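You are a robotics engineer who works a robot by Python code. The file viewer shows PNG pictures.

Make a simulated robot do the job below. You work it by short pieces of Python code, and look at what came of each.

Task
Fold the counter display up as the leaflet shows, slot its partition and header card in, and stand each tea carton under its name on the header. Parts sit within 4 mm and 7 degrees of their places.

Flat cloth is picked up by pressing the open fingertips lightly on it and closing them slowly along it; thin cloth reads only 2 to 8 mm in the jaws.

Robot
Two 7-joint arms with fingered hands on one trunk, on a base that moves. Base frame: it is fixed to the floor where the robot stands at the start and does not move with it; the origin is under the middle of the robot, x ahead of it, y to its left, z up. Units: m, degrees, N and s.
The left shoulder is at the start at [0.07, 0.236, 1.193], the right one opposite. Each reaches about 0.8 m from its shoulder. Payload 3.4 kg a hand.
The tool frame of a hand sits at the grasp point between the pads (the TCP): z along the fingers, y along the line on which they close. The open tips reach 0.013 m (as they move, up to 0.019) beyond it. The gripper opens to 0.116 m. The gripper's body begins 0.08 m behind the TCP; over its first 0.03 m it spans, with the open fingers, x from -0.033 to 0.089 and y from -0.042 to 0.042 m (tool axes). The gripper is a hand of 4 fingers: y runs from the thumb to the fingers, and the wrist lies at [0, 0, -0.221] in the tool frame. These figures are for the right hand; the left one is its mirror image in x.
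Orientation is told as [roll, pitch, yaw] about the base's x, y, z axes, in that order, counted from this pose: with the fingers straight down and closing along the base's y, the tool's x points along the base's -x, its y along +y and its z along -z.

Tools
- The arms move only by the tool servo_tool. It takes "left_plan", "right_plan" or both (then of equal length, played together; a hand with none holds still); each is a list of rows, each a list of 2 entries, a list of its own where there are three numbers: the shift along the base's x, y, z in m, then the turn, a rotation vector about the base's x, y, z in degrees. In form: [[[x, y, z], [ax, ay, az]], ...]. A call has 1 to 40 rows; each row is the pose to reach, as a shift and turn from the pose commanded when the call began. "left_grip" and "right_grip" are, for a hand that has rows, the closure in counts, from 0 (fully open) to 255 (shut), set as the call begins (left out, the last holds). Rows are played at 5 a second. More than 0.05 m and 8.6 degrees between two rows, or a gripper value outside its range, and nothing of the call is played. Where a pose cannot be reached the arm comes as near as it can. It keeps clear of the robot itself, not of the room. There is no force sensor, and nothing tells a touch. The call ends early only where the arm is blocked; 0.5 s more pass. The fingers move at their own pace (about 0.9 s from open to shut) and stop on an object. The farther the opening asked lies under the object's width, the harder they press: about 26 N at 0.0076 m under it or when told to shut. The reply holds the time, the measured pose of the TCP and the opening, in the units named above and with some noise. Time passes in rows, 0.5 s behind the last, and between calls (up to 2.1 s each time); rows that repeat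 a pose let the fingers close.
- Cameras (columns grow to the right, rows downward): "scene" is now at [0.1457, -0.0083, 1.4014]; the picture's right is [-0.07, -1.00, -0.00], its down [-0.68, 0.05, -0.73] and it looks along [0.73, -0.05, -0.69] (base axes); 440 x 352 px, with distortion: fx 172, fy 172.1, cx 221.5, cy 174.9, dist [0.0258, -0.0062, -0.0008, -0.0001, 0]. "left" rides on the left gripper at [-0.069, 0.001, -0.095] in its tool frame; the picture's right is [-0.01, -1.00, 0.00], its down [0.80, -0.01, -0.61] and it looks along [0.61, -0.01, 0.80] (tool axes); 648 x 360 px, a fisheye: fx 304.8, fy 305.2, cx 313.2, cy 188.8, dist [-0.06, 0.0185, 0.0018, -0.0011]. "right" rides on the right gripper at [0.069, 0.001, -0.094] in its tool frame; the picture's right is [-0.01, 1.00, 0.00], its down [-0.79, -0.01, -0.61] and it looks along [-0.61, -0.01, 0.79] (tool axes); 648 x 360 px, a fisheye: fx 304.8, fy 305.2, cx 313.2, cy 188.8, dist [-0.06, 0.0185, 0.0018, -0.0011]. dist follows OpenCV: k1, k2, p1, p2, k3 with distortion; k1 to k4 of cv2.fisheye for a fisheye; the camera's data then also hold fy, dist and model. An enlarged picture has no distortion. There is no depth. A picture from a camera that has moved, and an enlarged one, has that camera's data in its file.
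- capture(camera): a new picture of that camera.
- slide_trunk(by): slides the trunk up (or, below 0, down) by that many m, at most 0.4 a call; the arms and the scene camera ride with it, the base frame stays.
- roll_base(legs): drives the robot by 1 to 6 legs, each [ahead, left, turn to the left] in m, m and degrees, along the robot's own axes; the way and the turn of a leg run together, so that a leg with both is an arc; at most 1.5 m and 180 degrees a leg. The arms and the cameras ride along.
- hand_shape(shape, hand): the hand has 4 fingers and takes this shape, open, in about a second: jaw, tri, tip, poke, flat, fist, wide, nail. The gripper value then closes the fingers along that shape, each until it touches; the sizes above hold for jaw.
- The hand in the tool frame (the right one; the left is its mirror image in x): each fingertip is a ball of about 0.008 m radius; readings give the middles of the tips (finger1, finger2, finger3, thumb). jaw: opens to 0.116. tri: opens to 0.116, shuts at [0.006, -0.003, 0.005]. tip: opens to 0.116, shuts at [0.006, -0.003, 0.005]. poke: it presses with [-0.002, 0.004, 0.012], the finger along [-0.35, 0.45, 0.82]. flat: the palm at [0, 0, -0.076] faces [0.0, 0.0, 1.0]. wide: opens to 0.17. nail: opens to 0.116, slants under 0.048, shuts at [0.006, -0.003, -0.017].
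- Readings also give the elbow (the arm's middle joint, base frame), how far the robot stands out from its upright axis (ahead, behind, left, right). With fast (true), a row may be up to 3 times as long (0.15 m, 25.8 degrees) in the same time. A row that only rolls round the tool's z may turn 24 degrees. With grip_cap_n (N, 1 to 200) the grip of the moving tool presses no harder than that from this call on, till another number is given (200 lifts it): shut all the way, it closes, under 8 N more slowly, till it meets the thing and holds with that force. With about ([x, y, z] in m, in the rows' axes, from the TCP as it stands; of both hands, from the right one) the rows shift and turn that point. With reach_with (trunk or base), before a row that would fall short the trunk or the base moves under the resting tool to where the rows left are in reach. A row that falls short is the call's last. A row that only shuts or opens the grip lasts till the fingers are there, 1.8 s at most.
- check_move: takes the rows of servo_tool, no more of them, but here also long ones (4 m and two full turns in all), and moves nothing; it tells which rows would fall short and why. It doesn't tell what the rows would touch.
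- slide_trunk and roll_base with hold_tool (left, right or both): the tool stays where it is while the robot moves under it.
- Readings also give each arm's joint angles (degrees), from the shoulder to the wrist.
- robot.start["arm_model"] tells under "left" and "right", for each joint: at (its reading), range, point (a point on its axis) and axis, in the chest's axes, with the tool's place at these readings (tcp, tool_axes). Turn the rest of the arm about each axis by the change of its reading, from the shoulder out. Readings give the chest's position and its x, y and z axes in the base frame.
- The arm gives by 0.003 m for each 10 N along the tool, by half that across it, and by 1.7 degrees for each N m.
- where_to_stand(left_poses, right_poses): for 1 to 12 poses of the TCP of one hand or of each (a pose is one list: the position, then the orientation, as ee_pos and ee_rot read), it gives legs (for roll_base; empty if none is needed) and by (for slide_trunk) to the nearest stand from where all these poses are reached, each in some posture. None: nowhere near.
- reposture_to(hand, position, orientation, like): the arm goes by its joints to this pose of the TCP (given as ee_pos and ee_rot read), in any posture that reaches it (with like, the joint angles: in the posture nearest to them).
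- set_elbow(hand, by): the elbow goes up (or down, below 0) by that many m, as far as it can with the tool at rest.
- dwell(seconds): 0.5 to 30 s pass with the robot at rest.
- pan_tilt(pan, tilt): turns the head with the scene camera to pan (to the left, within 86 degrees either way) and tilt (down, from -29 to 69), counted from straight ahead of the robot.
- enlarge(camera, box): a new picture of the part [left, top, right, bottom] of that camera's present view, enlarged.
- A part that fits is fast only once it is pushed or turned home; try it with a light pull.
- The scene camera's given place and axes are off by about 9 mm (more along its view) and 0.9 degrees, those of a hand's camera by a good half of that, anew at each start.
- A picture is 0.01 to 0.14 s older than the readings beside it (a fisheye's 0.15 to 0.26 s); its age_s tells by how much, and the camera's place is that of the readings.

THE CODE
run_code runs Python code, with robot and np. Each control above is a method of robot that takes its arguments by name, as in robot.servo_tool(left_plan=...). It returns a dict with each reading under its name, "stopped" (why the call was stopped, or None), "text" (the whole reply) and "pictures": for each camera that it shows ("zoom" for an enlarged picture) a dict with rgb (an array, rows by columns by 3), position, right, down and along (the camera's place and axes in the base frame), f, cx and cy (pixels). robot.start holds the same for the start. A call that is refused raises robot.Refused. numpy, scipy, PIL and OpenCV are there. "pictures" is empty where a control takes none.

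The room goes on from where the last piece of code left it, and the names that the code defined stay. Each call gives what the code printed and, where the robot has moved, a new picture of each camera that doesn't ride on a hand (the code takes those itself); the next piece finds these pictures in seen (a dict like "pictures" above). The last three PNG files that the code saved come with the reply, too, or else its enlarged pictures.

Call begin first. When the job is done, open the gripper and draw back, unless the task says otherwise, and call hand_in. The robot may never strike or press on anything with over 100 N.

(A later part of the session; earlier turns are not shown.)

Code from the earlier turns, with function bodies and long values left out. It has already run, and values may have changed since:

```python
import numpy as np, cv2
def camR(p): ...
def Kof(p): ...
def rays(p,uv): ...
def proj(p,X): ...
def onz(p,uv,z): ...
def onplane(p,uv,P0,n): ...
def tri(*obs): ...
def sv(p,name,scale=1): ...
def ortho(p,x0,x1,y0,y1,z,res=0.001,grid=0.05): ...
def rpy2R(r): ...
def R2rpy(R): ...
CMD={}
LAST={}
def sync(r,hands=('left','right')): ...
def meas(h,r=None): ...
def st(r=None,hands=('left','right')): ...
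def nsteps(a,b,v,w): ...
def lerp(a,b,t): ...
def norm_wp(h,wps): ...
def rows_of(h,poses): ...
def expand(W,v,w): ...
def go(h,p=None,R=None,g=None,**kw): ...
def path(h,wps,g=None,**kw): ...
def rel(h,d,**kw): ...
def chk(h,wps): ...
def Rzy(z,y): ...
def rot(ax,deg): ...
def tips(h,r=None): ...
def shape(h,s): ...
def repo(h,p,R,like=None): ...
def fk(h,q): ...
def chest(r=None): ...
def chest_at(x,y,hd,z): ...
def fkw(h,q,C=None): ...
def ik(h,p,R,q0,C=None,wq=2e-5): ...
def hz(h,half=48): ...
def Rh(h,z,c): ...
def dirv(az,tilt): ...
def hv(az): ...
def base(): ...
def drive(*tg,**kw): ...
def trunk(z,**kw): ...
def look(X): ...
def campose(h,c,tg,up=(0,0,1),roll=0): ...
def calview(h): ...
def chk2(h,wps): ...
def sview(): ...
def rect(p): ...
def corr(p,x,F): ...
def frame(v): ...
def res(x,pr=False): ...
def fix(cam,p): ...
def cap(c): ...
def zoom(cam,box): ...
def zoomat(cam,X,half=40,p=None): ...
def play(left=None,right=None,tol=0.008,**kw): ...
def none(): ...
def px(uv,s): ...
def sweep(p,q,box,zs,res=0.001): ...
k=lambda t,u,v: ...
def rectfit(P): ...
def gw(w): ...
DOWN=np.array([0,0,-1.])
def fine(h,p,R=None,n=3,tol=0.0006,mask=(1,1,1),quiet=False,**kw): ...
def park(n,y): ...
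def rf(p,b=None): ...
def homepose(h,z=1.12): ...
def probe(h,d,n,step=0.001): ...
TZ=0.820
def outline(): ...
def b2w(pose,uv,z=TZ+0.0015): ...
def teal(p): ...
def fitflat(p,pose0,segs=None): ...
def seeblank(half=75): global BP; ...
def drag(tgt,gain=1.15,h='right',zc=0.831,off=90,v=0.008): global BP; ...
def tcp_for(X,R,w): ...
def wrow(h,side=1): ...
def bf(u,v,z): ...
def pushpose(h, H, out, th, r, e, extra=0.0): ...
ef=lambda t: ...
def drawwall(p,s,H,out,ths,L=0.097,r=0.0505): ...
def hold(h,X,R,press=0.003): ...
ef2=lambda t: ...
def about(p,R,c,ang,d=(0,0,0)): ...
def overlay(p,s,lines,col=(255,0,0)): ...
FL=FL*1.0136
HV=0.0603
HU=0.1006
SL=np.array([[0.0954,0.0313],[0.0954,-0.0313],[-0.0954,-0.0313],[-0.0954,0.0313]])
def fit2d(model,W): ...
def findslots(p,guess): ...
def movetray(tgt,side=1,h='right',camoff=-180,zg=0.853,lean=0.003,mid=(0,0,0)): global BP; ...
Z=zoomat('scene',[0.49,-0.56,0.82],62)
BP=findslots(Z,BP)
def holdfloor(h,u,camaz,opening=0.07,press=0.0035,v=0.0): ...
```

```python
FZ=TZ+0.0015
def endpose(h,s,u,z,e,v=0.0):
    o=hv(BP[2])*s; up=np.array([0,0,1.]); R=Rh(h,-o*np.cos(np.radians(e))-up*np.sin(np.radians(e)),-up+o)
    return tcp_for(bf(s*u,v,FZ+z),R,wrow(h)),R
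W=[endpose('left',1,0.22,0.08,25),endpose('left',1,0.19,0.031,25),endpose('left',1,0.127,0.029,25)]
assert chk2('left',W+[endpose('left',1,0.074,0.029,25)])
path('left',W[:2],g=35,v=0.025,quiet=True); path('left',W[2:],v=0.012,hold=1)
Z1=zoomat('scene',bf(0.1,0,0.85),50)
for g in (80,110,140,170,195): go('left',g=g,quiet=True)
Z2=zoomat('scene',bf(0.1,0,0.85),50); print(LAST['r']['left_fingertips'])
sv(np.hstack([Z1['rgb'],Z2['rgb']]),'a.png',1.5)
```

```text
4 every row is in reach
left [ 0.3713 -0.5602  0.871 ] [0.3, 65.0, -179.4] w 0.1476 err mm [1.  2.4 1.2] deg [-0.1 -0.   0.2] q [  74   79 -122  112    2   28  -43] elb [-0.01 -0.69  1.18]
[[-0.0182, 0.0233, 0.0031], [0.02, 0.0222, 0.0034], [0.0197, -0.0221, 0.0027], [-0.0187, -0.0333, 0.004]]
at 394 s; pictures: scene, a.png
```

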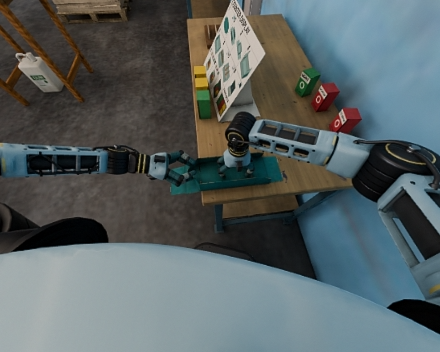

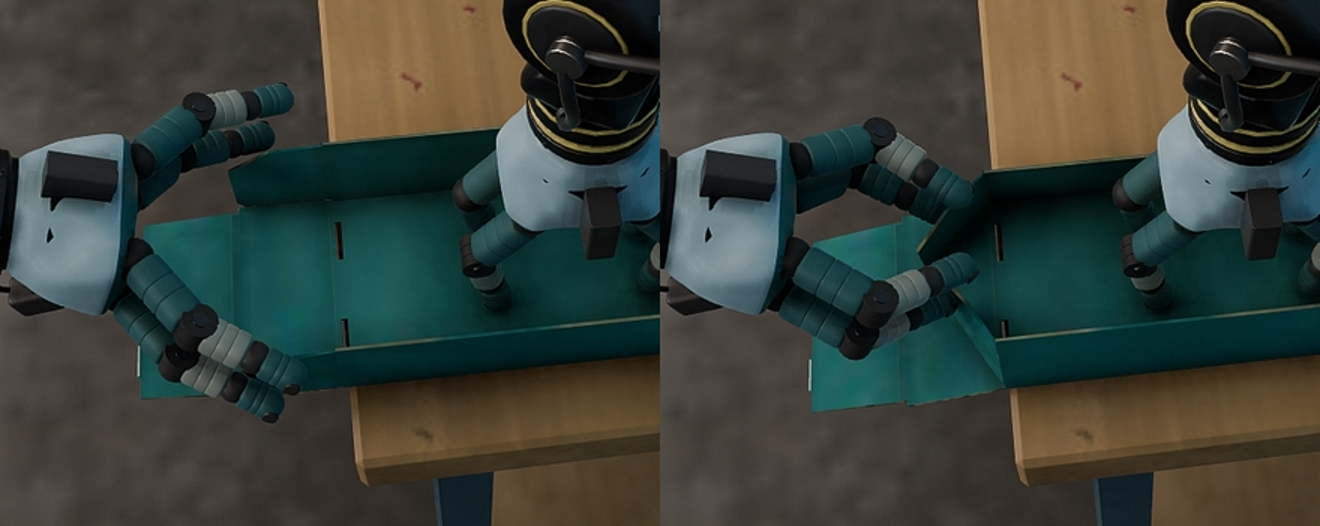

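```python
Z2=zoomat('scene',bf(0.12,0,0.85),26)
sv(overlay(Z2,1.6,[tips('left')]),'a.png'); sv(cap('left'),'b.png',1.2); st()
```

```text
left [ 0.3715 -0.5608  0.871 ] [0.3, 64.9, -179.5] w 0.0434 err mm [1.2 1.8 1.2] deg [-0.1  0.1  0.1] q [  74   79 -122  112    2   28  -43] elb [-0.01 -0.69  1.18]
right [ 0.527  -0.5624  0.8335] [-0.2, 0.2, -90.3] w 0.0688 err mm [ 0.2 -0.2  3. ] deg [ 0.2  0.2 -0.3] q [  71    9  -96   82 -108   79  -33] elb [ 0.76 -0.75  1.12]
at 395 s; pictures: a.png, b.png
```

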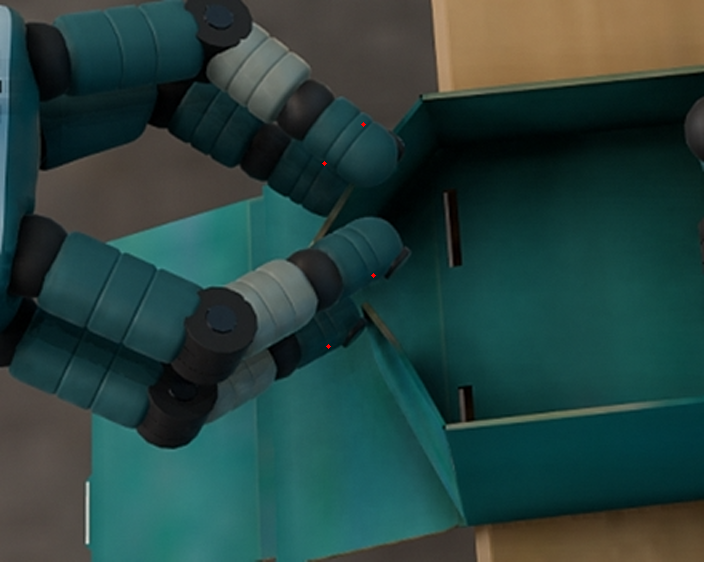

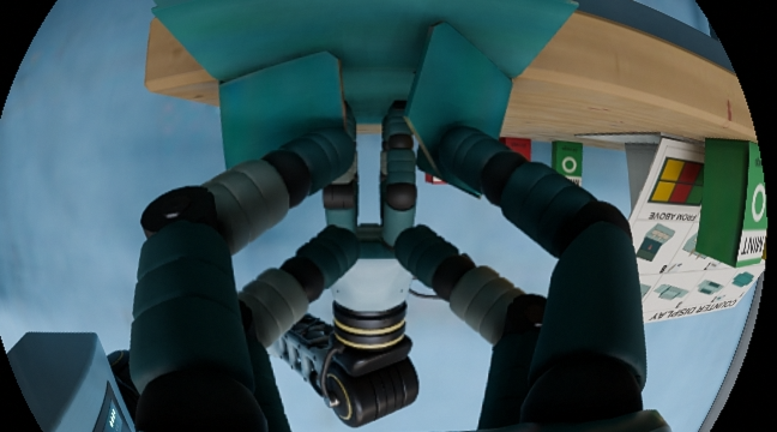

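```python
path('left',[endpose('left',1,0.122,0.026,25),endpose('left',1,0.100,0.026,25)],v=0.005,hold=1,g=190,cap_n=200); print(LAST['r']['left_fingertips'])
Z2=zoomat('scene',bf(0.10,0,0.85),30)
sv(np.hstack([cv2.resize(Z2['rgb'],(451,360)),cap('left')['rgb']]),'a.png',1.15)
```

```text
left [ 0.3958 -0.5604  0.8676] [-0.4, 64.9, -179.9] w 0.038 err mm [-1.5  2.2  0.8] deg [0.2 0.1 0.3] q [  72   76 -120  112    5   24  -45] elb [ 0.   -0.68  1.17]
[[-0.0186, 0.0215, 0.0045], [0.0195, 0.0231, 0.0035], [0.0191, -0.0234, 0.0041], [-0.019, -0.0296, 0.0034]]
at 398 s; pictures: scene, a.png
```

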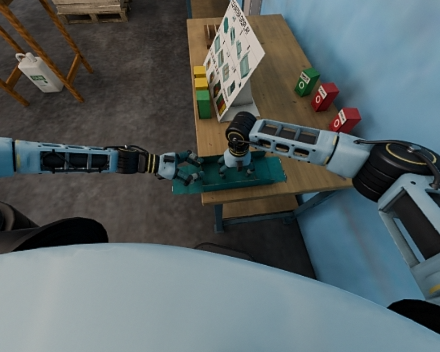

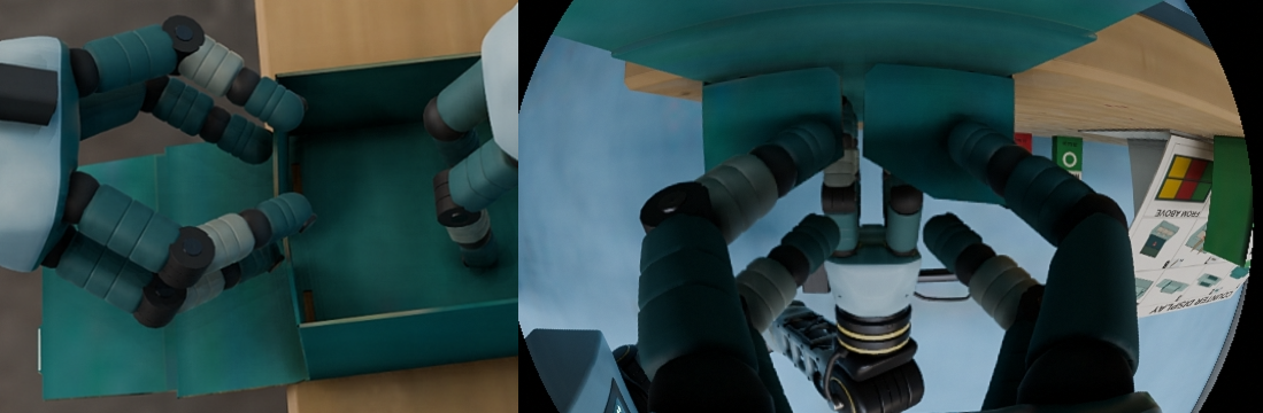

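```python
rel('right',[0,0,-0.003],v=0.003,hold=1); print(LAST['r']['right_fingertips'])
Z1=zoomat('scene',bf(0.0,0,0.84),52)
path('left',[endpose('left',1,0.092,0.026,25)],v=0.004,hold=1); print(LAST['r']['left_fingertips'])
Z2=zoomat('scene',bf(0.0,0,0.84),52)
sv(np.hstack([overlay(z,1.5,[b2w(BP,FL),b2w(BP,SL)]) for z in (Z1,Z2)]),'a.png')
```

```text
right [ 0.5252 -0.5632  0.8353] [0.2, 0.2, -90.1] w 0.0707 err mm [-1.6 -1.   7.8] deg [ 0.2 -0.2 -0.1] q [  71    8  -96   82 -108   79  -33] elb [ 0.76 -0.75  1.12]
right [ 0.5252 -0.5632  0.8353] [0.2, 0.2, -90.1] w 0.0707 err mm [-1.6 -1.   7.8] deg [ 0.2 -0.2 -0.1] q [  71    8  -96   82 -108   79  -33] elb [ 0.76 -0.75  1.12]
.0, -140.0]
trunk travel left (down, up): [-0.72, 0.22]
robot x, y, heading: [0.4218, -0.9804, 71.0]
stands out: [0.522, 0.263, 0.564, 0.308]
chest position: [0.4188, -0.9784, 1.2138]
chest axes: [[0.3234, 0.9463, 0.0], [-0.9463, 0.3234, -0.0009], [-0.0009, 0.0003, 1.0]]
head pan, tilt: [11.7, 62.6]
Traceback (most recent call last):
  File "code57", line 1, in <module>
    rel('right',[0,0,-0.003],v=0.003,hold=1); print(LAST['r']['right_fingertips'])
    ~~~^^^^^^^^^^^^^^^^^^^^^^^^^^^^^^^^^^^^^
  File "code21", line 18, in play
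    st(r,[h]); print(r['text'][-300:]); raise RuntimeError('off pose')
                                        ^^^^^^^^^^^^^^^^^^^^^^^^^^^^^^
RuntimeError: off pose
at 399 s; pictures: scene
```

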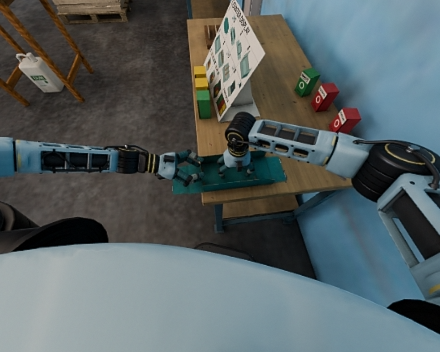

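```python
print(LAST['r']['right_fingertips'])
Z1=zoomat('scene',bf(0.0,0,0.84),52)
path('left',[endpose('left',1,0.092,0.026,25)],v=0.004,hold=1); print(LAST['r']['left_fingertips'])
Z2=zoomat('scene',bf(0.0,0,0.84),52)
sv(np.hstack([overlay(z,1.5,[b2w(BP,FL),b2w(BP,SL)]) for z in (Z1,Z2)]),'a.png')
```

```text
[[0.0187, 0.0432, 0.0046], [-0.019, 0.0439, 0.0055], [-0.019, -0.0446, 0.0048], [0.0194, -0.0424, 0.0053]]
left [ 0.4067 -0.5598  0.8688] [0.0, 65.0, -179.9] w 0.042 err mm [1.4 2.7 2. ] deg [ 0.  -0.  -0.1] q [  71   74 -119  112    6   23  -45] elb [ 0.01 -0.67  1.17]
[[-0.0188, 0.0278, 0.0037], [0.0189, 0.0279, 0.0037], [0.0196, -0.0281, 0.0036], [-0.0202, -0.0292, 0.0039]]
at 400 s; pictures: scene, a.png
```

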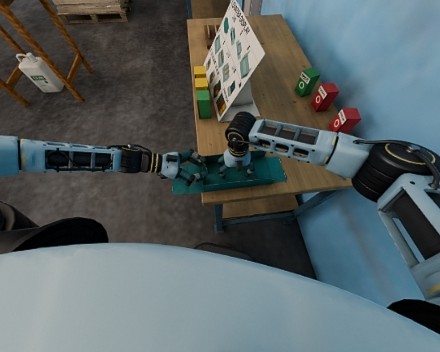

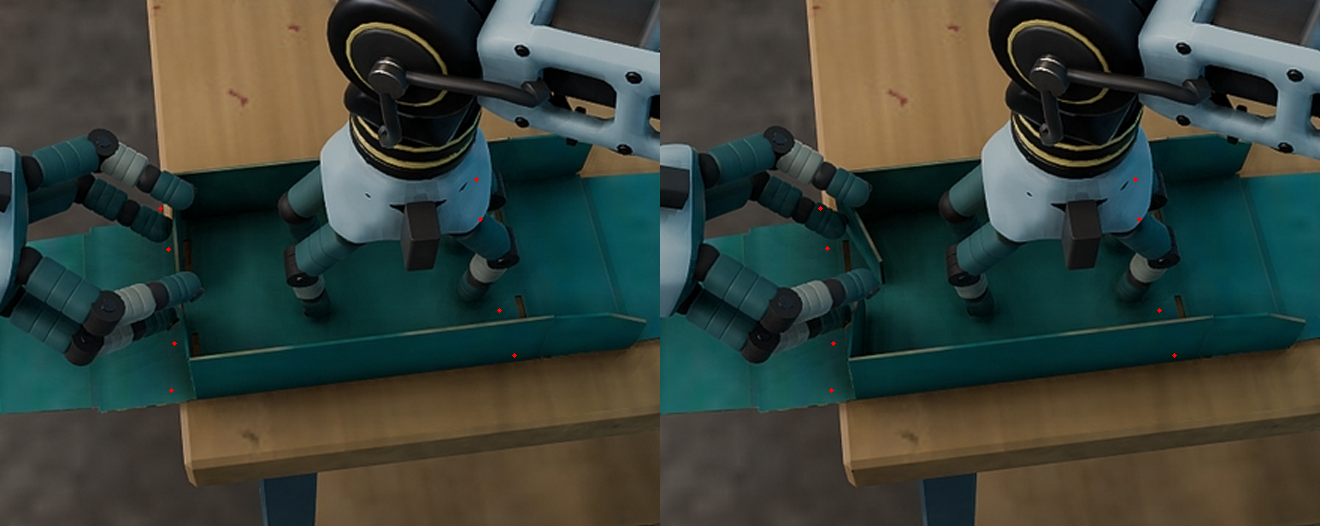

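```python
BP=BP+[0.0115,-0.002,0]
W=[endpose('left',1,u,0.026,25) for u in (0.095,0.085,0.074)]
assert chk2('left',W)
path('left',W,v=0.004,hold=3); print(LAST['r']['left_fingertips'])
Z1=zoomat('scene',bf(0.08,0,0.84),34)
path('left',[endpose('left',1,0.16,0.030,25)],v=0.012,hold=2)
Z2=zoomat('scene',bf(0.08,0,0.84),34)
sv(np.hstack([overlay(z,1.5,[b2w(BP,FL),b2w(BP,SL)]) for z in (Z1,Z2)]),'a.png')
```

```text
3 every row is in reach
left [ 0.4344 -0.5627  0.8692] [0.2, 64.8, -179.7] w 0.0407 err mm [-0.4  1.8  2.4] deg [-0.1  0.2 -0.1] q [  69   70 -116  112    8   19  -46] elb [ 0.02 -0.66  1.16]
[[-0.0188, 0.0278, 0.0037], [0.0189, 0.0279, 0.0037], [0.0196, -0.0281, 0.0036], [-0.0186, -0.0275, 0.0034]]
left [ 0.3487 -0.5624  0.8724] [-0.1, 65.0, -180.0] w 0.0434 err mm [-0.1  2.3  1.6] deg [ 0.   0.  -0.1] q [  72   83 -120  111   -1   32  -42] elb [-0.02 -0.7   1.18]
at 405 s; pictures: scene, a.png
```

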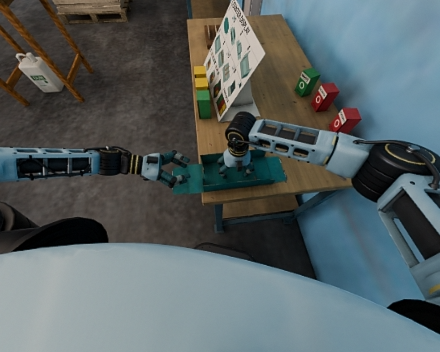

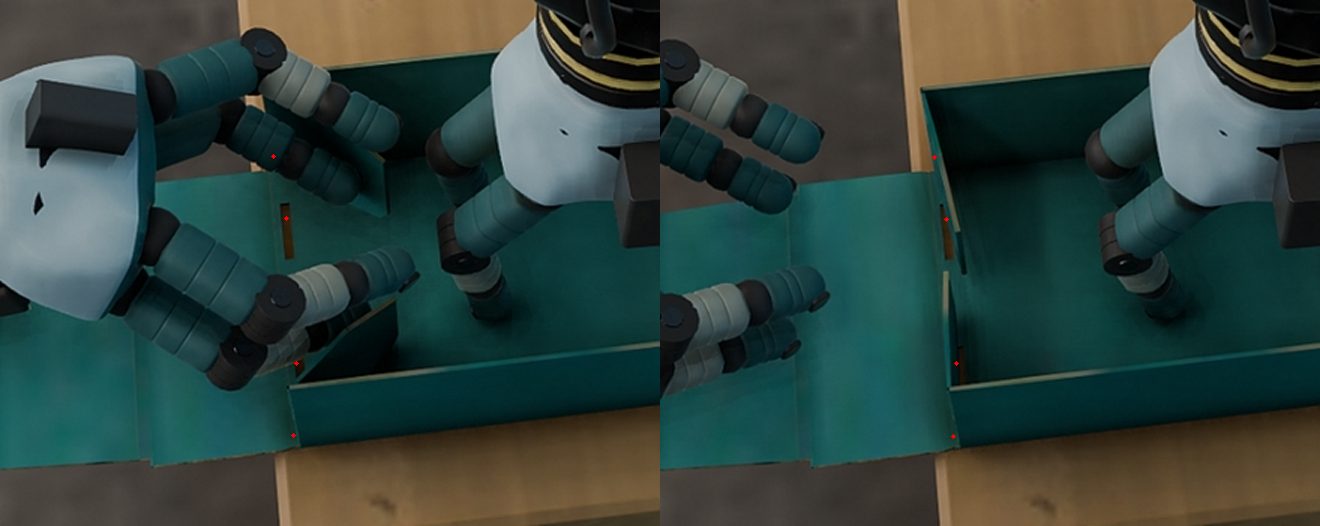

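```python
rel('right',[0,0,0.11],v=0.012,quiet=True,tol=0.02)
go('left',[0.28,-0.565,0.95],v=0.025,quiet=True)
shape('left','jaw')
W=[([0.66,-0.56,0.96],Rh('right',dirv(180,20),hv(30))),endpose('right',-1,0.23,0.10,25)]
assert chk2('right',W+[endpose('right',-1,0.127,0.029,25),endpose('right',-1,0.074,0.026,25)])
path('right',W); shape('right','wide')
Z=zoomat('scene',bf(0,0,0.82),55); sv(overlay(Z,2,[b2w(BP,FL),b2w(BP,SL)]),'a.png')
try: print(findslots(Z,BP))
except Exception as e: print(e)
```

```text
6 every row is in reach
right [ 0.7326 -0.5645  0.9413] [0.2, -64.7, -179.8] w 0.0691 err mm [ 0.8 -0.9  0.5] deg [-0.1 -0.3  0.2] q [ 56  41 -63  59 -49  91 -11] elb [ 0.88 -0.86  1.1 ]
slots 1 fit [ 0.6965 -0.5029] 0.0 res mm 0.0
[  0.6965  -0.5029 360.    ]
at 416 s; pictures: scene, a.png
```

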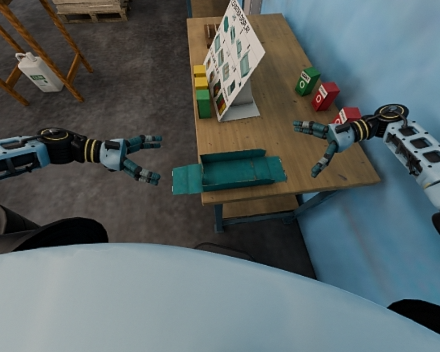

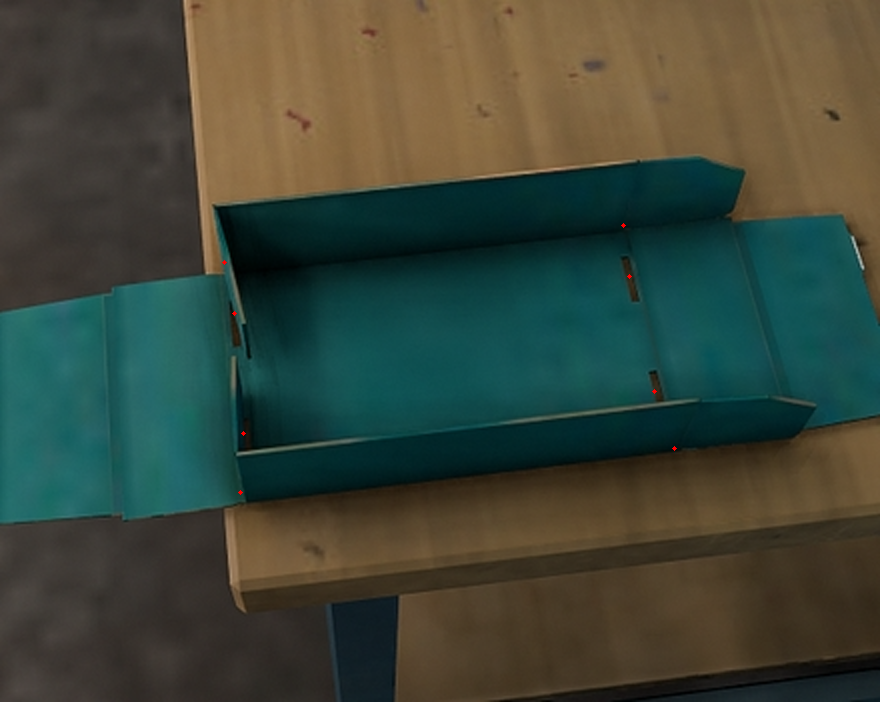

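```python
BP=fit2d([[0.0954,-0.0313],[-0.0954,-0.0313],[-0.0954,0.0191]],onz(Z,px([[236,324],[630,279],[653,371]],2),TZ+0.001)); BP[2]%=360
def holdfloor(h,u,camaz,opening=0.07,press=0.0055,v=0.0):
    Rv=Rh(h,DOWN,hv(camaz)); X=bf(u,v,0.94)
    W=[(X,Rv),([X[0],X[1],0.845],Rv)]; assert chk2(h,W)
    path(h,W,v=0.025,quiet=True,g=gw(opening))
    go(h,[X[0],X[1],0.834-press],v=0.005,hold=1,tol=0.012)
go('left',[0.36,-0.565,0.97],Rh('left',dirv(0,20),hv(120)),quiet=True)
holdfloor('left',0.030,90,opening=0.06)
W=[endpose('right',-1,0.19,0.04,32),endpose('right',-1,0.126,0.029,32)]
assert chk2('right',W+[endpose('right',-1,0.074,0.027,32)])
path('right',W[:1],g=35,v=0.02,quiet=True,cap_n=200); path('right',W[1:],v=0.012,hold=1)
for g in (80,110,140,170,190): go('right',g=g,quiet=True)
print(LAST['r']['right_fingertips'])
Z2=zoomat('scene',bf(-0.09,0,0.85),34)
sv(np.hstack([cv2.resize(Z2['rgb'],(451,360)),cap('right')['rgb']]),'a.png',1.15)
```

```text
fit [ 0.5065 -0.5679] -178.61723835753088 res mm 0.1
2 every row is in reach
left [ 0.4776 -0.5673  0.8348] [0.0, 0.0, 90.2] w 0.0592 err mm [1.1 1.3 6.3] deg [0.  0.  0.2] q [  79   31 -105  104 -105   72    6] elb [ 0.19 -0.57  1.16]
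3 every row is in reach
right [ 0.6249 -0.5658  0.8704] [0.2, -58.0, -178.7] w 0.1456 err mm [-1.8 -0.8  1.1] deg [-0.1 -0.   0.1] q [ 50  35 -68  71 -59  73  -4] elb [ 0.86 -0.85  1.07]
[[0.019, 0.0253, 0.0038], [-0.0196, 0.0235, 0.0035], [-0.0193, -0.0247, 0.0041], [0.0174, -0.0265, 0.0034]]
at 435 s; pictures: scene, a.png
```

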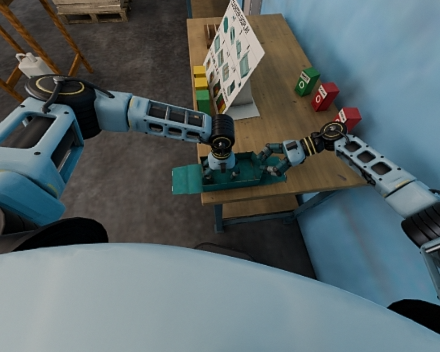

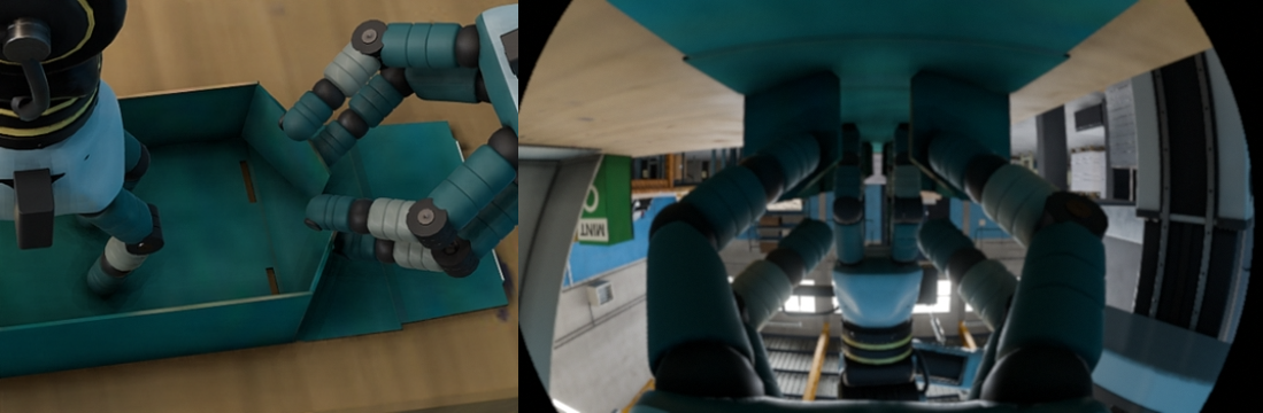

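```python
path('right',[endpose('right',-1,0.120,0.027,32),endpose('right',-1,0.095,0.027,32)],v=0.004,hold=1); print(LAST['r']['right_fingertips'])
Z0=zoomat('scene',bf(-0.08,0,0.84),32)
path('right',[endpose('right',-1,0.076,0.027,32)],v=0.004,hold=3); print(LAST['r']['right_fingertips'])
Z1=zoomat('scene',bf(-0.08,0,0.84),32)
path('right',[endpose('right',-1,0.16,0.032,32)],v=0.012,hold=2)
Z2=zoomat('scene',bf(-0.08,0,0.84),32)
sv(np.hstack([overlay(z,1,[b2w(BP,FL),b2w(BP,SL)]) for z in (Z0,Z1,Z2)]),'a.png')
```

```text
right [ 0.5977 -0.5659  0.8674] [0.2, -58.0, -178.8] w 0.0416 err mm [ 2.  -0.1  0.1] deg [-0.1 -0.  -0. ] q [ 50  34 -69  73 -61  70  -2] elb [ 0.85 -0.85  1.06]
[[0.0186, 0.028, 0.0046], [-0.0185, 0.0283, 0.0036], [-0.0189, -0.0292, 0.0057], [0.0182, -0.0282, 0.0033]]
right [ 0.5754 -0.5675  0.8669] [0.2, -58.0, -178.8] w 0.0414 err mm [-1.3 -1.3 -0.4] deg [-0.1 -0.  -0. ] q [ 50  32 -70  75 -62  67   1] elb [ 0.85 -0.85  1.06]
[[0.0186, 0.028, 0.0046], [-0.0185, 0.0283, 0.0036], [-0.0189, -0.0292, 0.0057], [0.0182, -0.0282, 0.0033]]
right [ 0.6606 -0.5634  0.8723] [0.2, -58.0, -178.8] w 0.0431 err mm [-0.   0.8  0. ] deg [-0.1 -0.  -0. ] q [ 51  36 -66  66 -58  78  -8] elb [ 0.86 -0.85  1.07]
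at 442 s; pictures: scene, a.png
```

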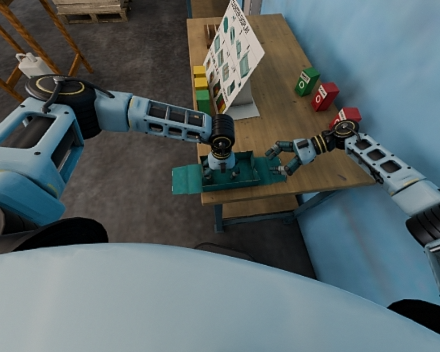

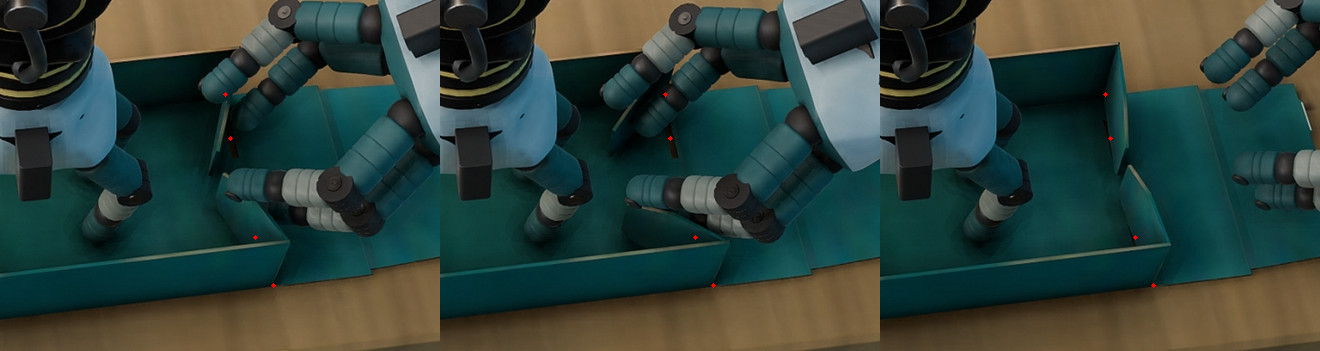

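```python
rel('left',[0,0,0.12],v=0.012,quiet=True,tol=0.02)
go('left',[0.27,-0.57,0.97],Rh('left',dirv(0,30),hv(150)),quiet=True)
go('right',[0.72,-0.56,0.96],quiet=True); shape('right','jaw')
Z=zoomat('scene',bf(0,0,0.83),44); sv(overlay(Z,2.5,[b2w(BP,FL),b2w(BP,SL),b2w(BP,FL,FZ+0.051)]),'a.png')
```

```text
at 451 s; pictures: scene, a.png
```

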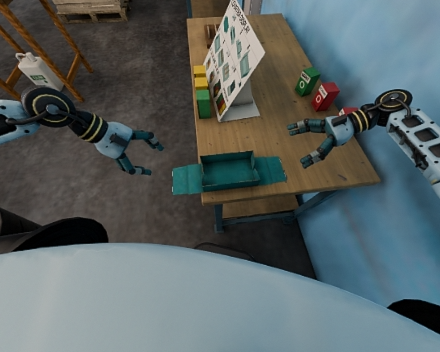

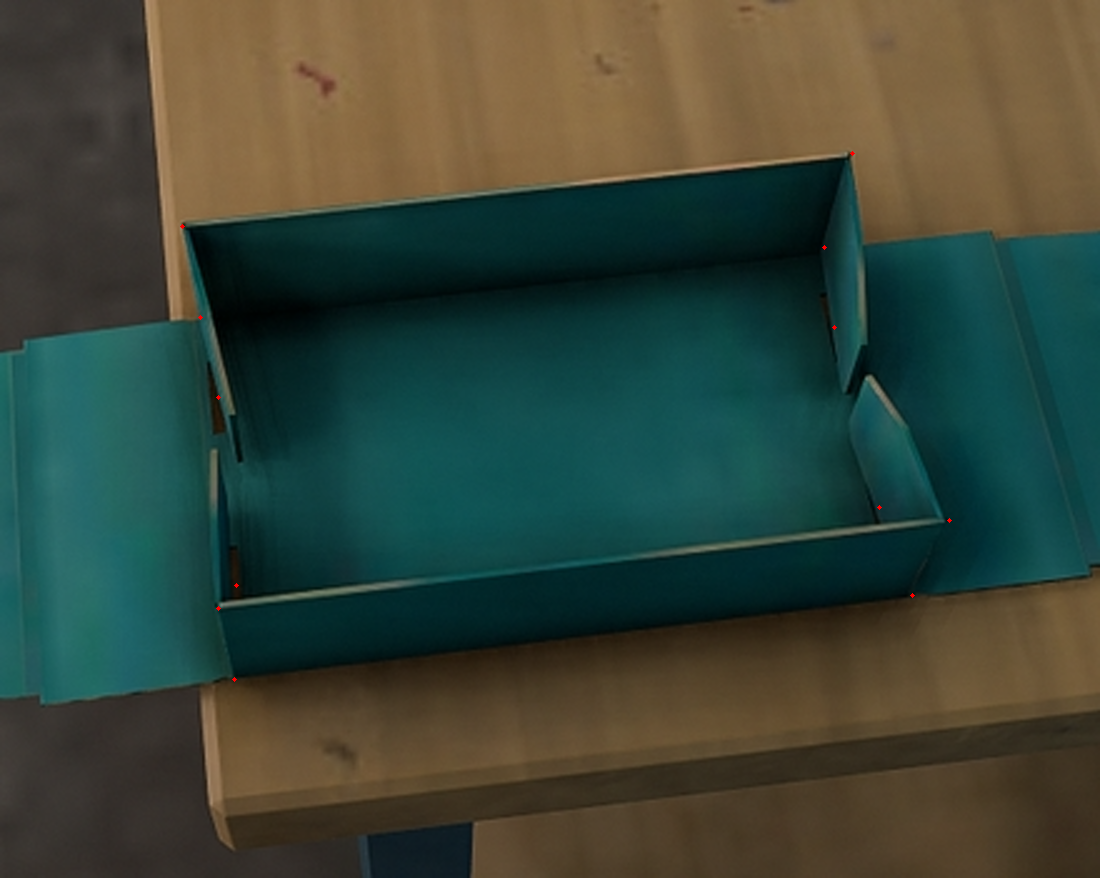

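```python
holdfloor('right',-0.052,BP[2]-180,opening=0.04,press=0.005)
H=bf(HU,0,TZ+0.001); out=hv(BP[2])
p0,Rp=pushpose('left',H,out,-7,0.092,22)
W=[(p0+out*0.05+[0,0,0.06],Rp),(p0+out*0.04,Rp),(p0,Rp)]
W2=[pushpose('left',H,out,t,0.092-0.006*min(max(t,0),40)/40,22+0.15*max(t,0)) for t in range(-3,106,4)]
assert chk2('left',W+W2[::3])
path('left',W[:2],v=0.025,g=gw(0.05),quiet=True); path('left',W[2:],v=0.015,quiet=True)
path('left',W2[:14],hold=1)
Z1=zoomat('scene',H+[0,0,0.04],45)
path('left',W2[14:],hold=1)
Z2=zoomat('scene',H+[0,0,0.04],45)
sv(np.hstack([overlay(z,1.5,[b2w(BP,FL)]) for z in (Z1,Z2)]),'a.png')
```

```text
3 every row is in reach
right [ 0.5589 -0.5666  0.835 ] [0.0, -0.2, -178.7] w 0.0412 err mm [0.4 0.1 6. ] deg [-0.   0.2 -0.1] q [  72   14  -96   86 -107   79   54] elb [ 0.79 -0.76  1.12]
14 every row is in reach
left [ 0.3477 -0.5694  0.8997] [-0.2, 60.7, -178.6] w 0.0497 err mm [-0.2  2.3  0.6] deg [ 0.1 -0.   0.2] q [  78   91 -118  122  -24   28  -17] elb [-0.03 -0.73  1.19]
left [ 0.4276 -0.5659  0.9252] [-0.1, 52.2, -178.6] w 0.0487 err mm [0.2 3.9 0.8] deg [0.1 0.1 0.1] q [  84   78 -114  128  -74   20   44] elb [-0.   -0.68  1.19]
at 467 s; pictures: scene, a.png
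```

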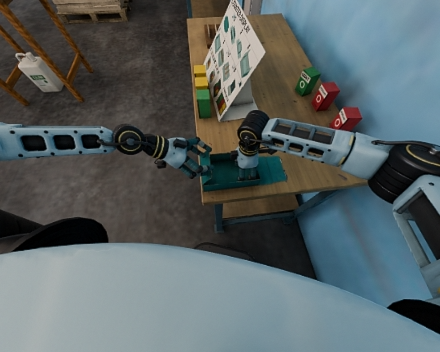

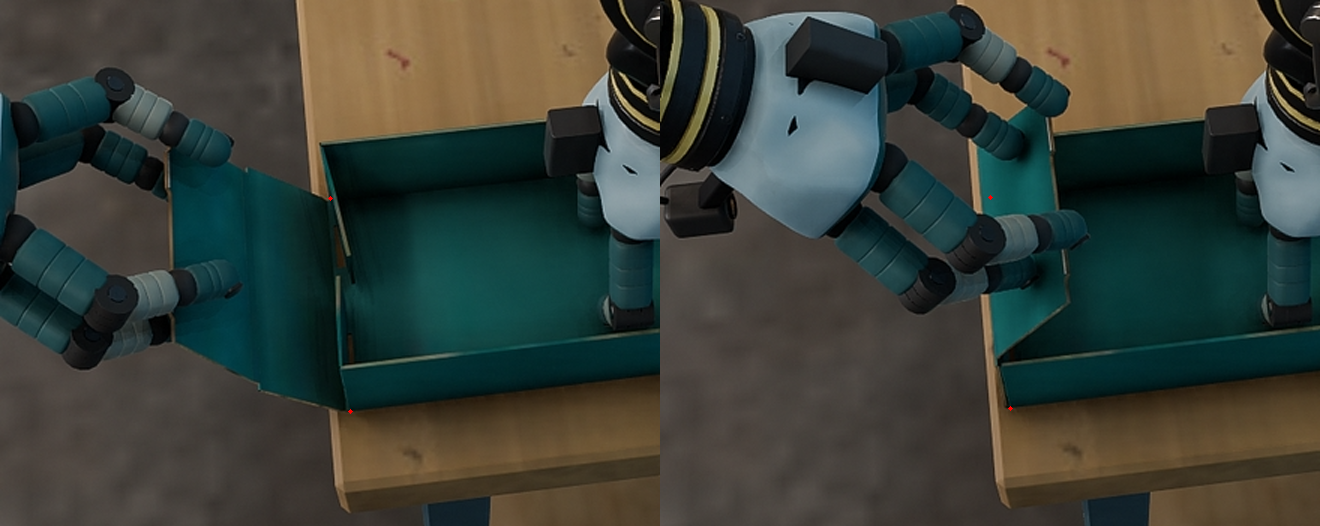

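```python
path('left',[pushpose('left',H,out,t,0.09,35) for t in range(95,24,-10)],hold=1,quiet=True)
rel('left',out*0.04+[0,0,0.01],quiet=True)
Z2=zoomat('scene',H+[-0.01,0,0.04],40)
sv(overlay(Z2,1.6,[b2w(BP,FL)]),'a.png')
def jawpose(h,sg,s,z,e,sp,camside):
    # s,z: middle of the INNER fingertips (s inward from the end crease); sp: spacing of the tips' middles
    o=hv(BP[2])*sg; up=np.array([0,0,1.]); er=np.radians(e)
    zt=-o*np.cos(er)-up*np.sin(er); yin=-o*np.sin(er)+up*np.cos(er)
    R=Rh(h,zt,camside); X=bf(sg*(HU-s),0,FZ+z)
    return X-yin*sp/2-zt*0.0045,R
cs=hv(BP[2]-90)
JP=[(-0.07,0.07,45),(-0.03,0.087,45),(-0.0065,0.089,48),(0.0217,0.085,55),(0.029,0.079,60),(0.039,0.0625,70),(0.039,0.043,80),(0.04,0.033,90),(0.0145,0.02,90)]
for c in (cs,-cs): chk2('left',[jawpose('left',1,s,z,e,0.052,c) for s,z,e in JP])
```

```text
11 every row is in reach
11 every row is in reach
at 471 s; pictures: scene, a.png
```

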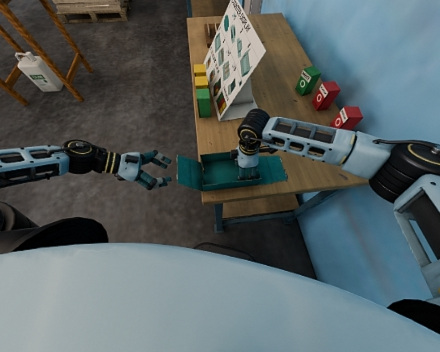

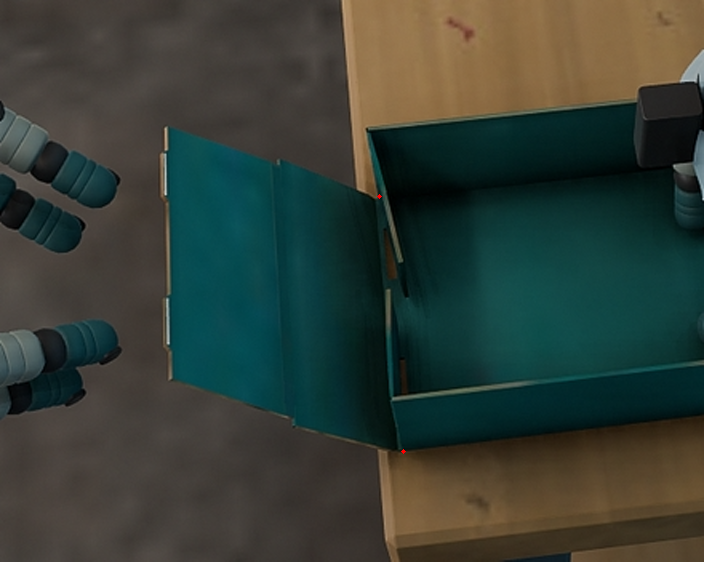

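```python
def arc(th,r=0.089): t=np.radians(th); return (-r*np.cos(t)-0.0095*np.sin(t),r*np.sin(t)-0.0095*np.cos(t))
A0_=[(-0.125,0.045,15),(*arc(30),15)]
A1_=[(*arc(t),15+(t-30)*0.55) for t in range(36,91,6)]
def roll(ph,r=0.036): f=np.radians(ph); return (0.003+r*np.sin(f)-0.0095*np.cos(f),0.053+r*np.cos(f)+0.0095*np.sin(f))
A2_=[(*roll(p),np.interp(p,[0,45,60,75,90,120],[48,53,57,61,68,80])) for p in range(8,91,8)]
J=lambda A,sp=0.052:[jawpose('left',1,s,z,e,sp,cs) for s,z,e in A]
assert chk2('left',J(A0_+A1_[::2]+A2_[::2]))
path('left',J(A0_[:1]),g=gw(0.0375),v=0.02,quiet=True); print(LAST['r']['left_fingertips'])
path('left',J(A0_[1:]+A1_),v=0.012,hold=1)
a=cap('left')
path('left',J(A2_),v=0.008,hold=1)
b=cap('left'); Z2=zoomat('scene',H+[0.02,0,0.04],36)
sv(np.hstack([a['rgb'][:,100:550],b['rgb'][:,100:550],cv2.resize(Z2['rgb'],(451,360))]),'a.png')
```

```text
15 every row is in reach
[[-0.018, 0.0257, 0.0041], [0.0191, 0.027, 0.0042], [0.019, -0.026, 0.0035], [-0.0192, -0.0267, 0.0037]]
left [ 0.3755 -0.5699  0.897 ] [-42.2, -0.1, 91.5] w 0.038 err mm [1.4 1.2 0.6] deg [ 0.1 -0.2  0.1] q [  83   84 -114  129  -84   30  -40] elb [-0.02 -0.7   1.19]
left [ 0.4193 -0.5689  0.8809] [-23.2, -0.2, 91.5] w 0.0372 err mm [0.4 1.1 1.6] deg [ 0.2 -0.3  0.1] q [  86   62 -111  126 -106   48   -3] elb [ 0.05 -0.62  1.19]
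at 482 s; pictures: scene, a.png
```

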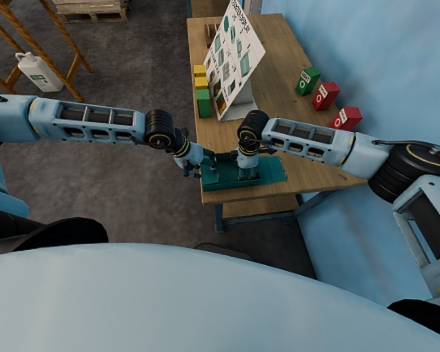

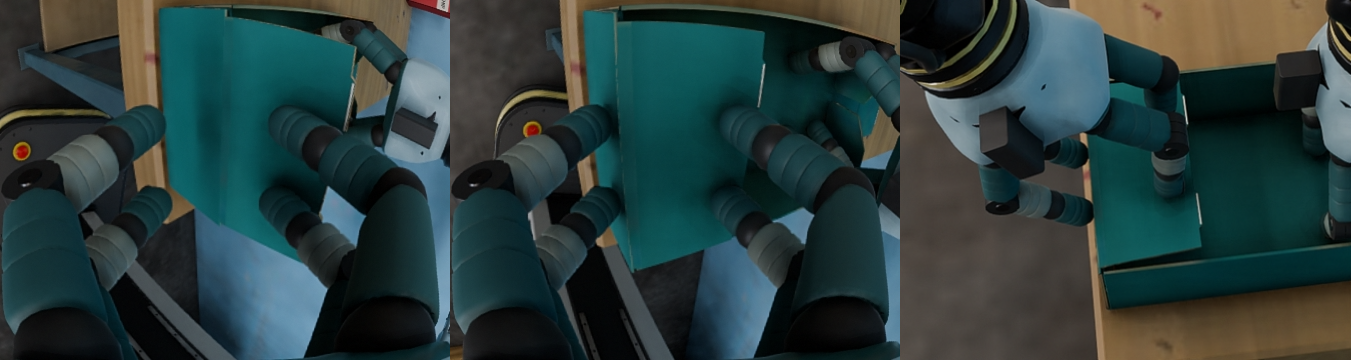

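```python
A3_=[(0.039,0.054,74),(0.039,0.045,81),(0.0395,0.037,88)]
assert chk2('left',J(A3_))
path('left',J(A3_),v=0.004,w=3,hold=1); print(LAST['r']['left_fingertips'])
b=cap('left'); Z2=zoomat('scene',H+[0.02,0,0.03],30)
sv(np.hstack([b['rgb'][:,100:550],cv2.resize(Z2['rgb'],(451,360))]),'a.png',1.3)
```

```text
3 every row is in reach
left [ 0.4208 -0.5685  0.8635] [-2.0, 0.0, 91.4] w 0.0372 err mm [1.5 1.5 1.4] deg [0. 0. 0.] q [  90   44 -113  117 -102   68    6] elb [ 0.13 -0.58  1.2 ]
[[-0.0187, 0.0267, 0.0042], [0.0184, 0.0274, 0.0042], [0.0186, -0.0266, 0.0037], [-0.0193, -0.0272, 0.0051]]
at 485 s; pictures: scene, a.png
```

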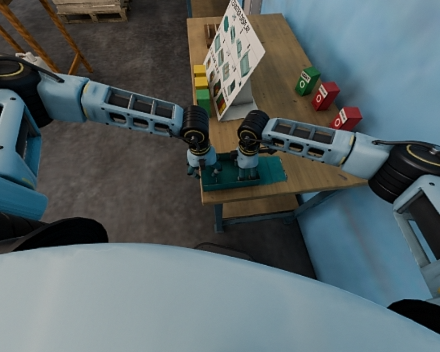

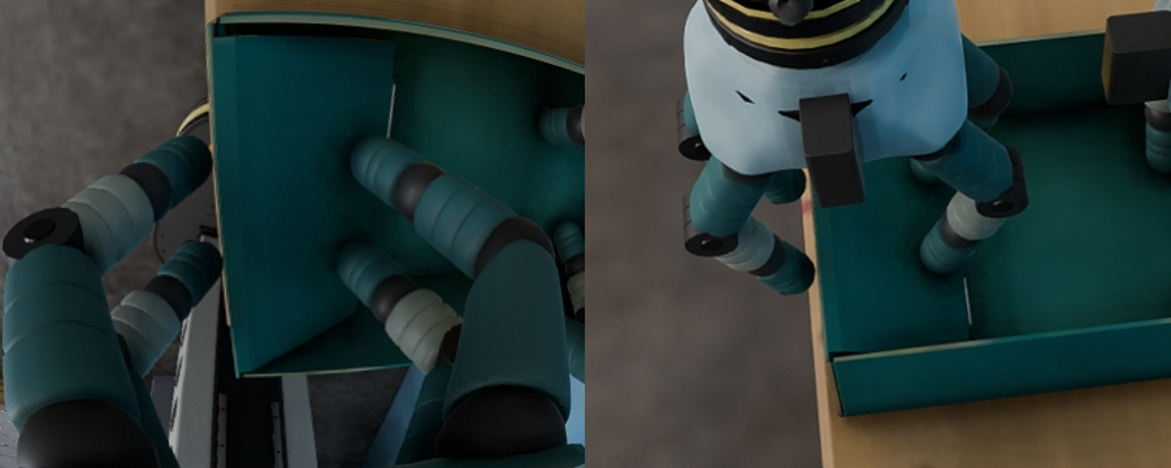

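```python
for sp,z in ((0.045,0.034),(0.038,0.029),(0.032,0.022)):
    r=go('left',*jawpose('left',1,sp-0.012,z,90,sp,cs),g=gw(sp-0.0155),v=0.004,w=3,hold=1); print(r['left_fingertips'])
b=cap('left'); Z2=zoomat('scene',H+[0.02,0,0.03],30)
sv(np.hstack([b['rgb'][:,100:550],cv2.resize(Z2['rgb'],(451,360))]),'a.png',1.3)
```

```text
left [ 0.4162 -0.5672  0.8615] [0.1, -0.3, 91.4] w 0.0252 err mm [-0.2  2.9  1.5] deg [0.3 0.1 0. ] q [  90   43 -113  116 -102   69    6] elb [ 0.13 -0.57  1.2 ]
[[-0.019, 0.0184, 0.0034], [0.0191, 0.0178, 0.004], [0.0197, -0.0169, 0.0033], [-0.0191, -0.0184, 0.0027]]
left [ 0.4123 -0.5681  0.8567] [0.1, -0.3, 91.4] w 0.0254 err mm [-0.6  2.1  1.7] deg [0.3 0.1 0. ] q [  89   43 -114  116 -102   69    6] elb [ 0.13 -0.58  1.2 ]
[[-0.0193, 0.0163, 0.0032], [0.0188, 0.0161, 0.0029], [0.0187, -0.0178, 0.0027], [-0.0191, -0.0184, 0.0027]]
left [ 0.4102 -0.5685  0.854 ] [-0.2, -0.4, 91.4] w 0.0228 err mm [0.3 1.7 6. ] deg [ 0.4 -0.2  0. ] q [  91   43 -115  117 -102   68    6] elb [ 0.13 -0.57  1.2 ]
[[-0.0189, 0.0122, 0.0016], [0.0191, 0.0127, 0.0017], [0.019, -0.0105, 0.0008], [-0.0192, -0.0119, 0.0009]]
at 489 s; pictures: scene, a.png
```

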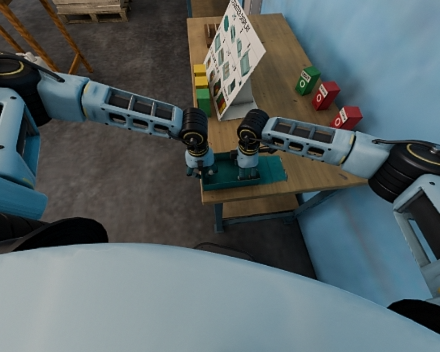

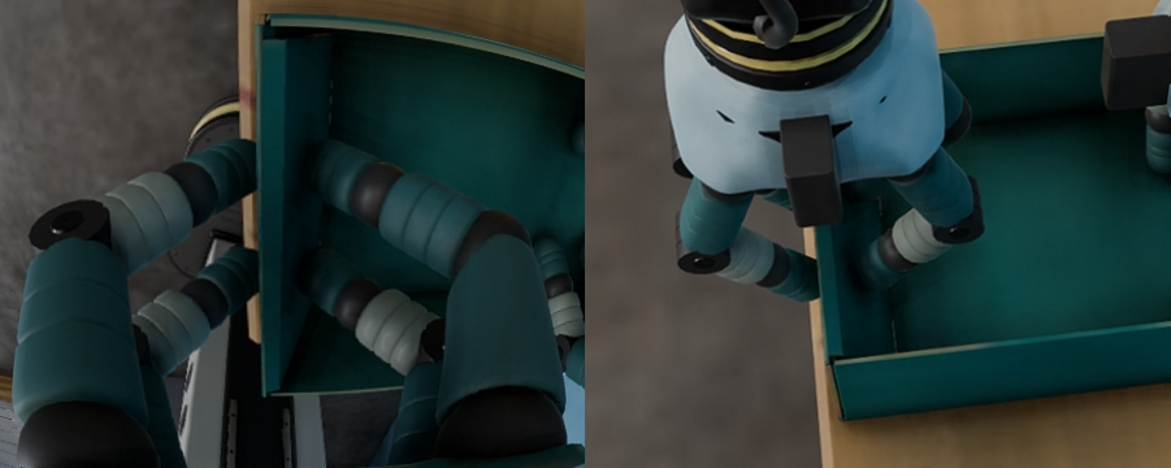

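```python
r=rel('left',[-0.001,0,0.0055],v=0.003,hold=2); print(r['left_fingertips'])
a=cap('left')
r=go('left',CMD['left'][0]+[-0.002,0,0],g=255,cap_n=25,hold=4); print(r['left_fingertips'])
b=cap('left'); Z2=zoomat('scene',H+[0.02,0,0.03],30)
sv(np.hstack([a['rgb'][:,150:500],b['rgb'][:,150:500],cv2.resize(Z2['rgb'],(451,360))]),'a.png',1.2)
```

```text
left [ 0.4081 -0.5697  0.8548] [-0.1, -0.3, 91.4] w 0.0225 err mm [-0.8  0.5  1.3] deg [ 0.3 -0.1  0. ] q [  91   44 -115  117 -102   68    6] elb [ 0.13 -0.58  1.2 ]
[[-0.0194, 0.0105, 0.001], [0.0193, 0.0109, 0.0019], [0.019, -0.0105, 0.0008], [-0.0192, -0.0119, 0.0009]]
left [ 0.4077 -0.5698  0.8548] [-0.2, -0.3, 91.4] w 0.0223 err mm [0.8 0.4 1.3] deg [ 0.3 -0.2  0. ] q [  91   44 -115  117 -102   68    6] elb [ 0.13 -0.58  1.2 ]
[[-0.0194, 0.0105, 0.001], [0.019, 0.011, 0.0005], [0.019, -0.0105, 0.0008], [-0.0192, -0.0119, 0.0009]]
at 492 s; pictures: scene, a.png
```

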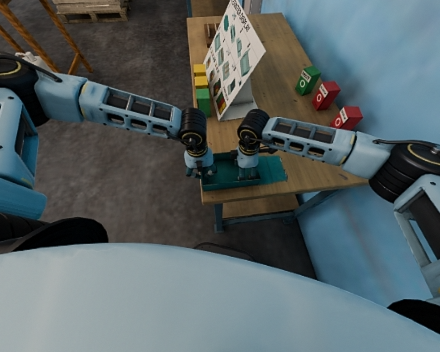

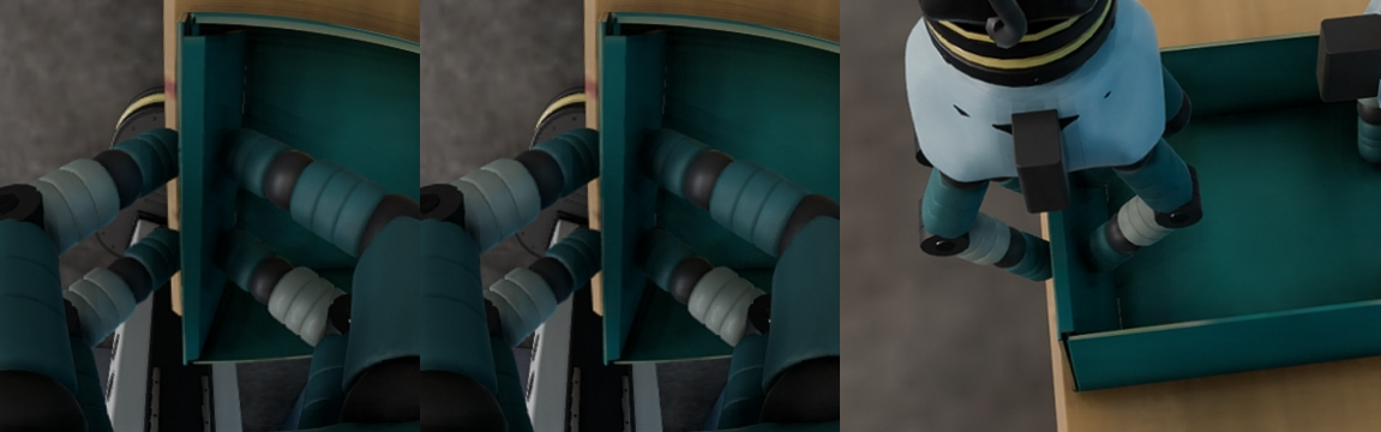

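```python
Za=zoomat('left',bf(0.092,-0.035,FZ+0.015),70); Zb=zoomat('scene',bf(0.092,0.02,FZ+0.02),15)
SLE=np.array([[0.0954,v] for v in (0.019,0.0435,-0.019,-0.0435)])
def br(im,g=0.6): return (255*(im/255.)**g).astype(np.uint8)
sv(br(np.hstack([overlay(Za,1.25,[b2w(BP,SLE),b2w(BP,FL),b2w(BP,FL,FZ+0.051)]),cv2.resize(overlay(Zb,1.25,[b2w(BP,SLE),b2w(BP,FL),b2w(BP,FL,FZ+0.051)]),(563,450))])),'a.png')
```

```text
Traceback (most recent call last):
  File "code70", line 4, in <module>
    sv(br(np.hstack([overlay(Za,1.25,[b2w(BP,SLE),b2w(BP,FL),b2w(BP,FL,FZ+0.051)]),cv2.resize(overlay(Zb,1.25,[b2w(BP,SLE),b2w(BP,FL),b2w(BP,FL,FZ+0.051)]),(563,450))])),'a.png')
          ~~~~~~~~~^^^^^^^^^^^^^^^^^^^^^^^^^^^^^^^^^^^^^^^^^^^^^^^^^^^^^^^^^^^^^^^^^^^^^^^^^^^^^^^^^^^^^^^^^^^^^^^^^^^^^^^^^^^^^^^^^^^^^^^^^^^^^^^^^^^^^^^^^^^^^^^^^^^^^
ValueError: all the input array dimensions except for the concatenation axis must match exactly, but along dimension 0, the array at index 0 has size 810 and the array at index 1 has size 450
at 492 s; pictures: 569_zoom.png, 571_zoom.png
```

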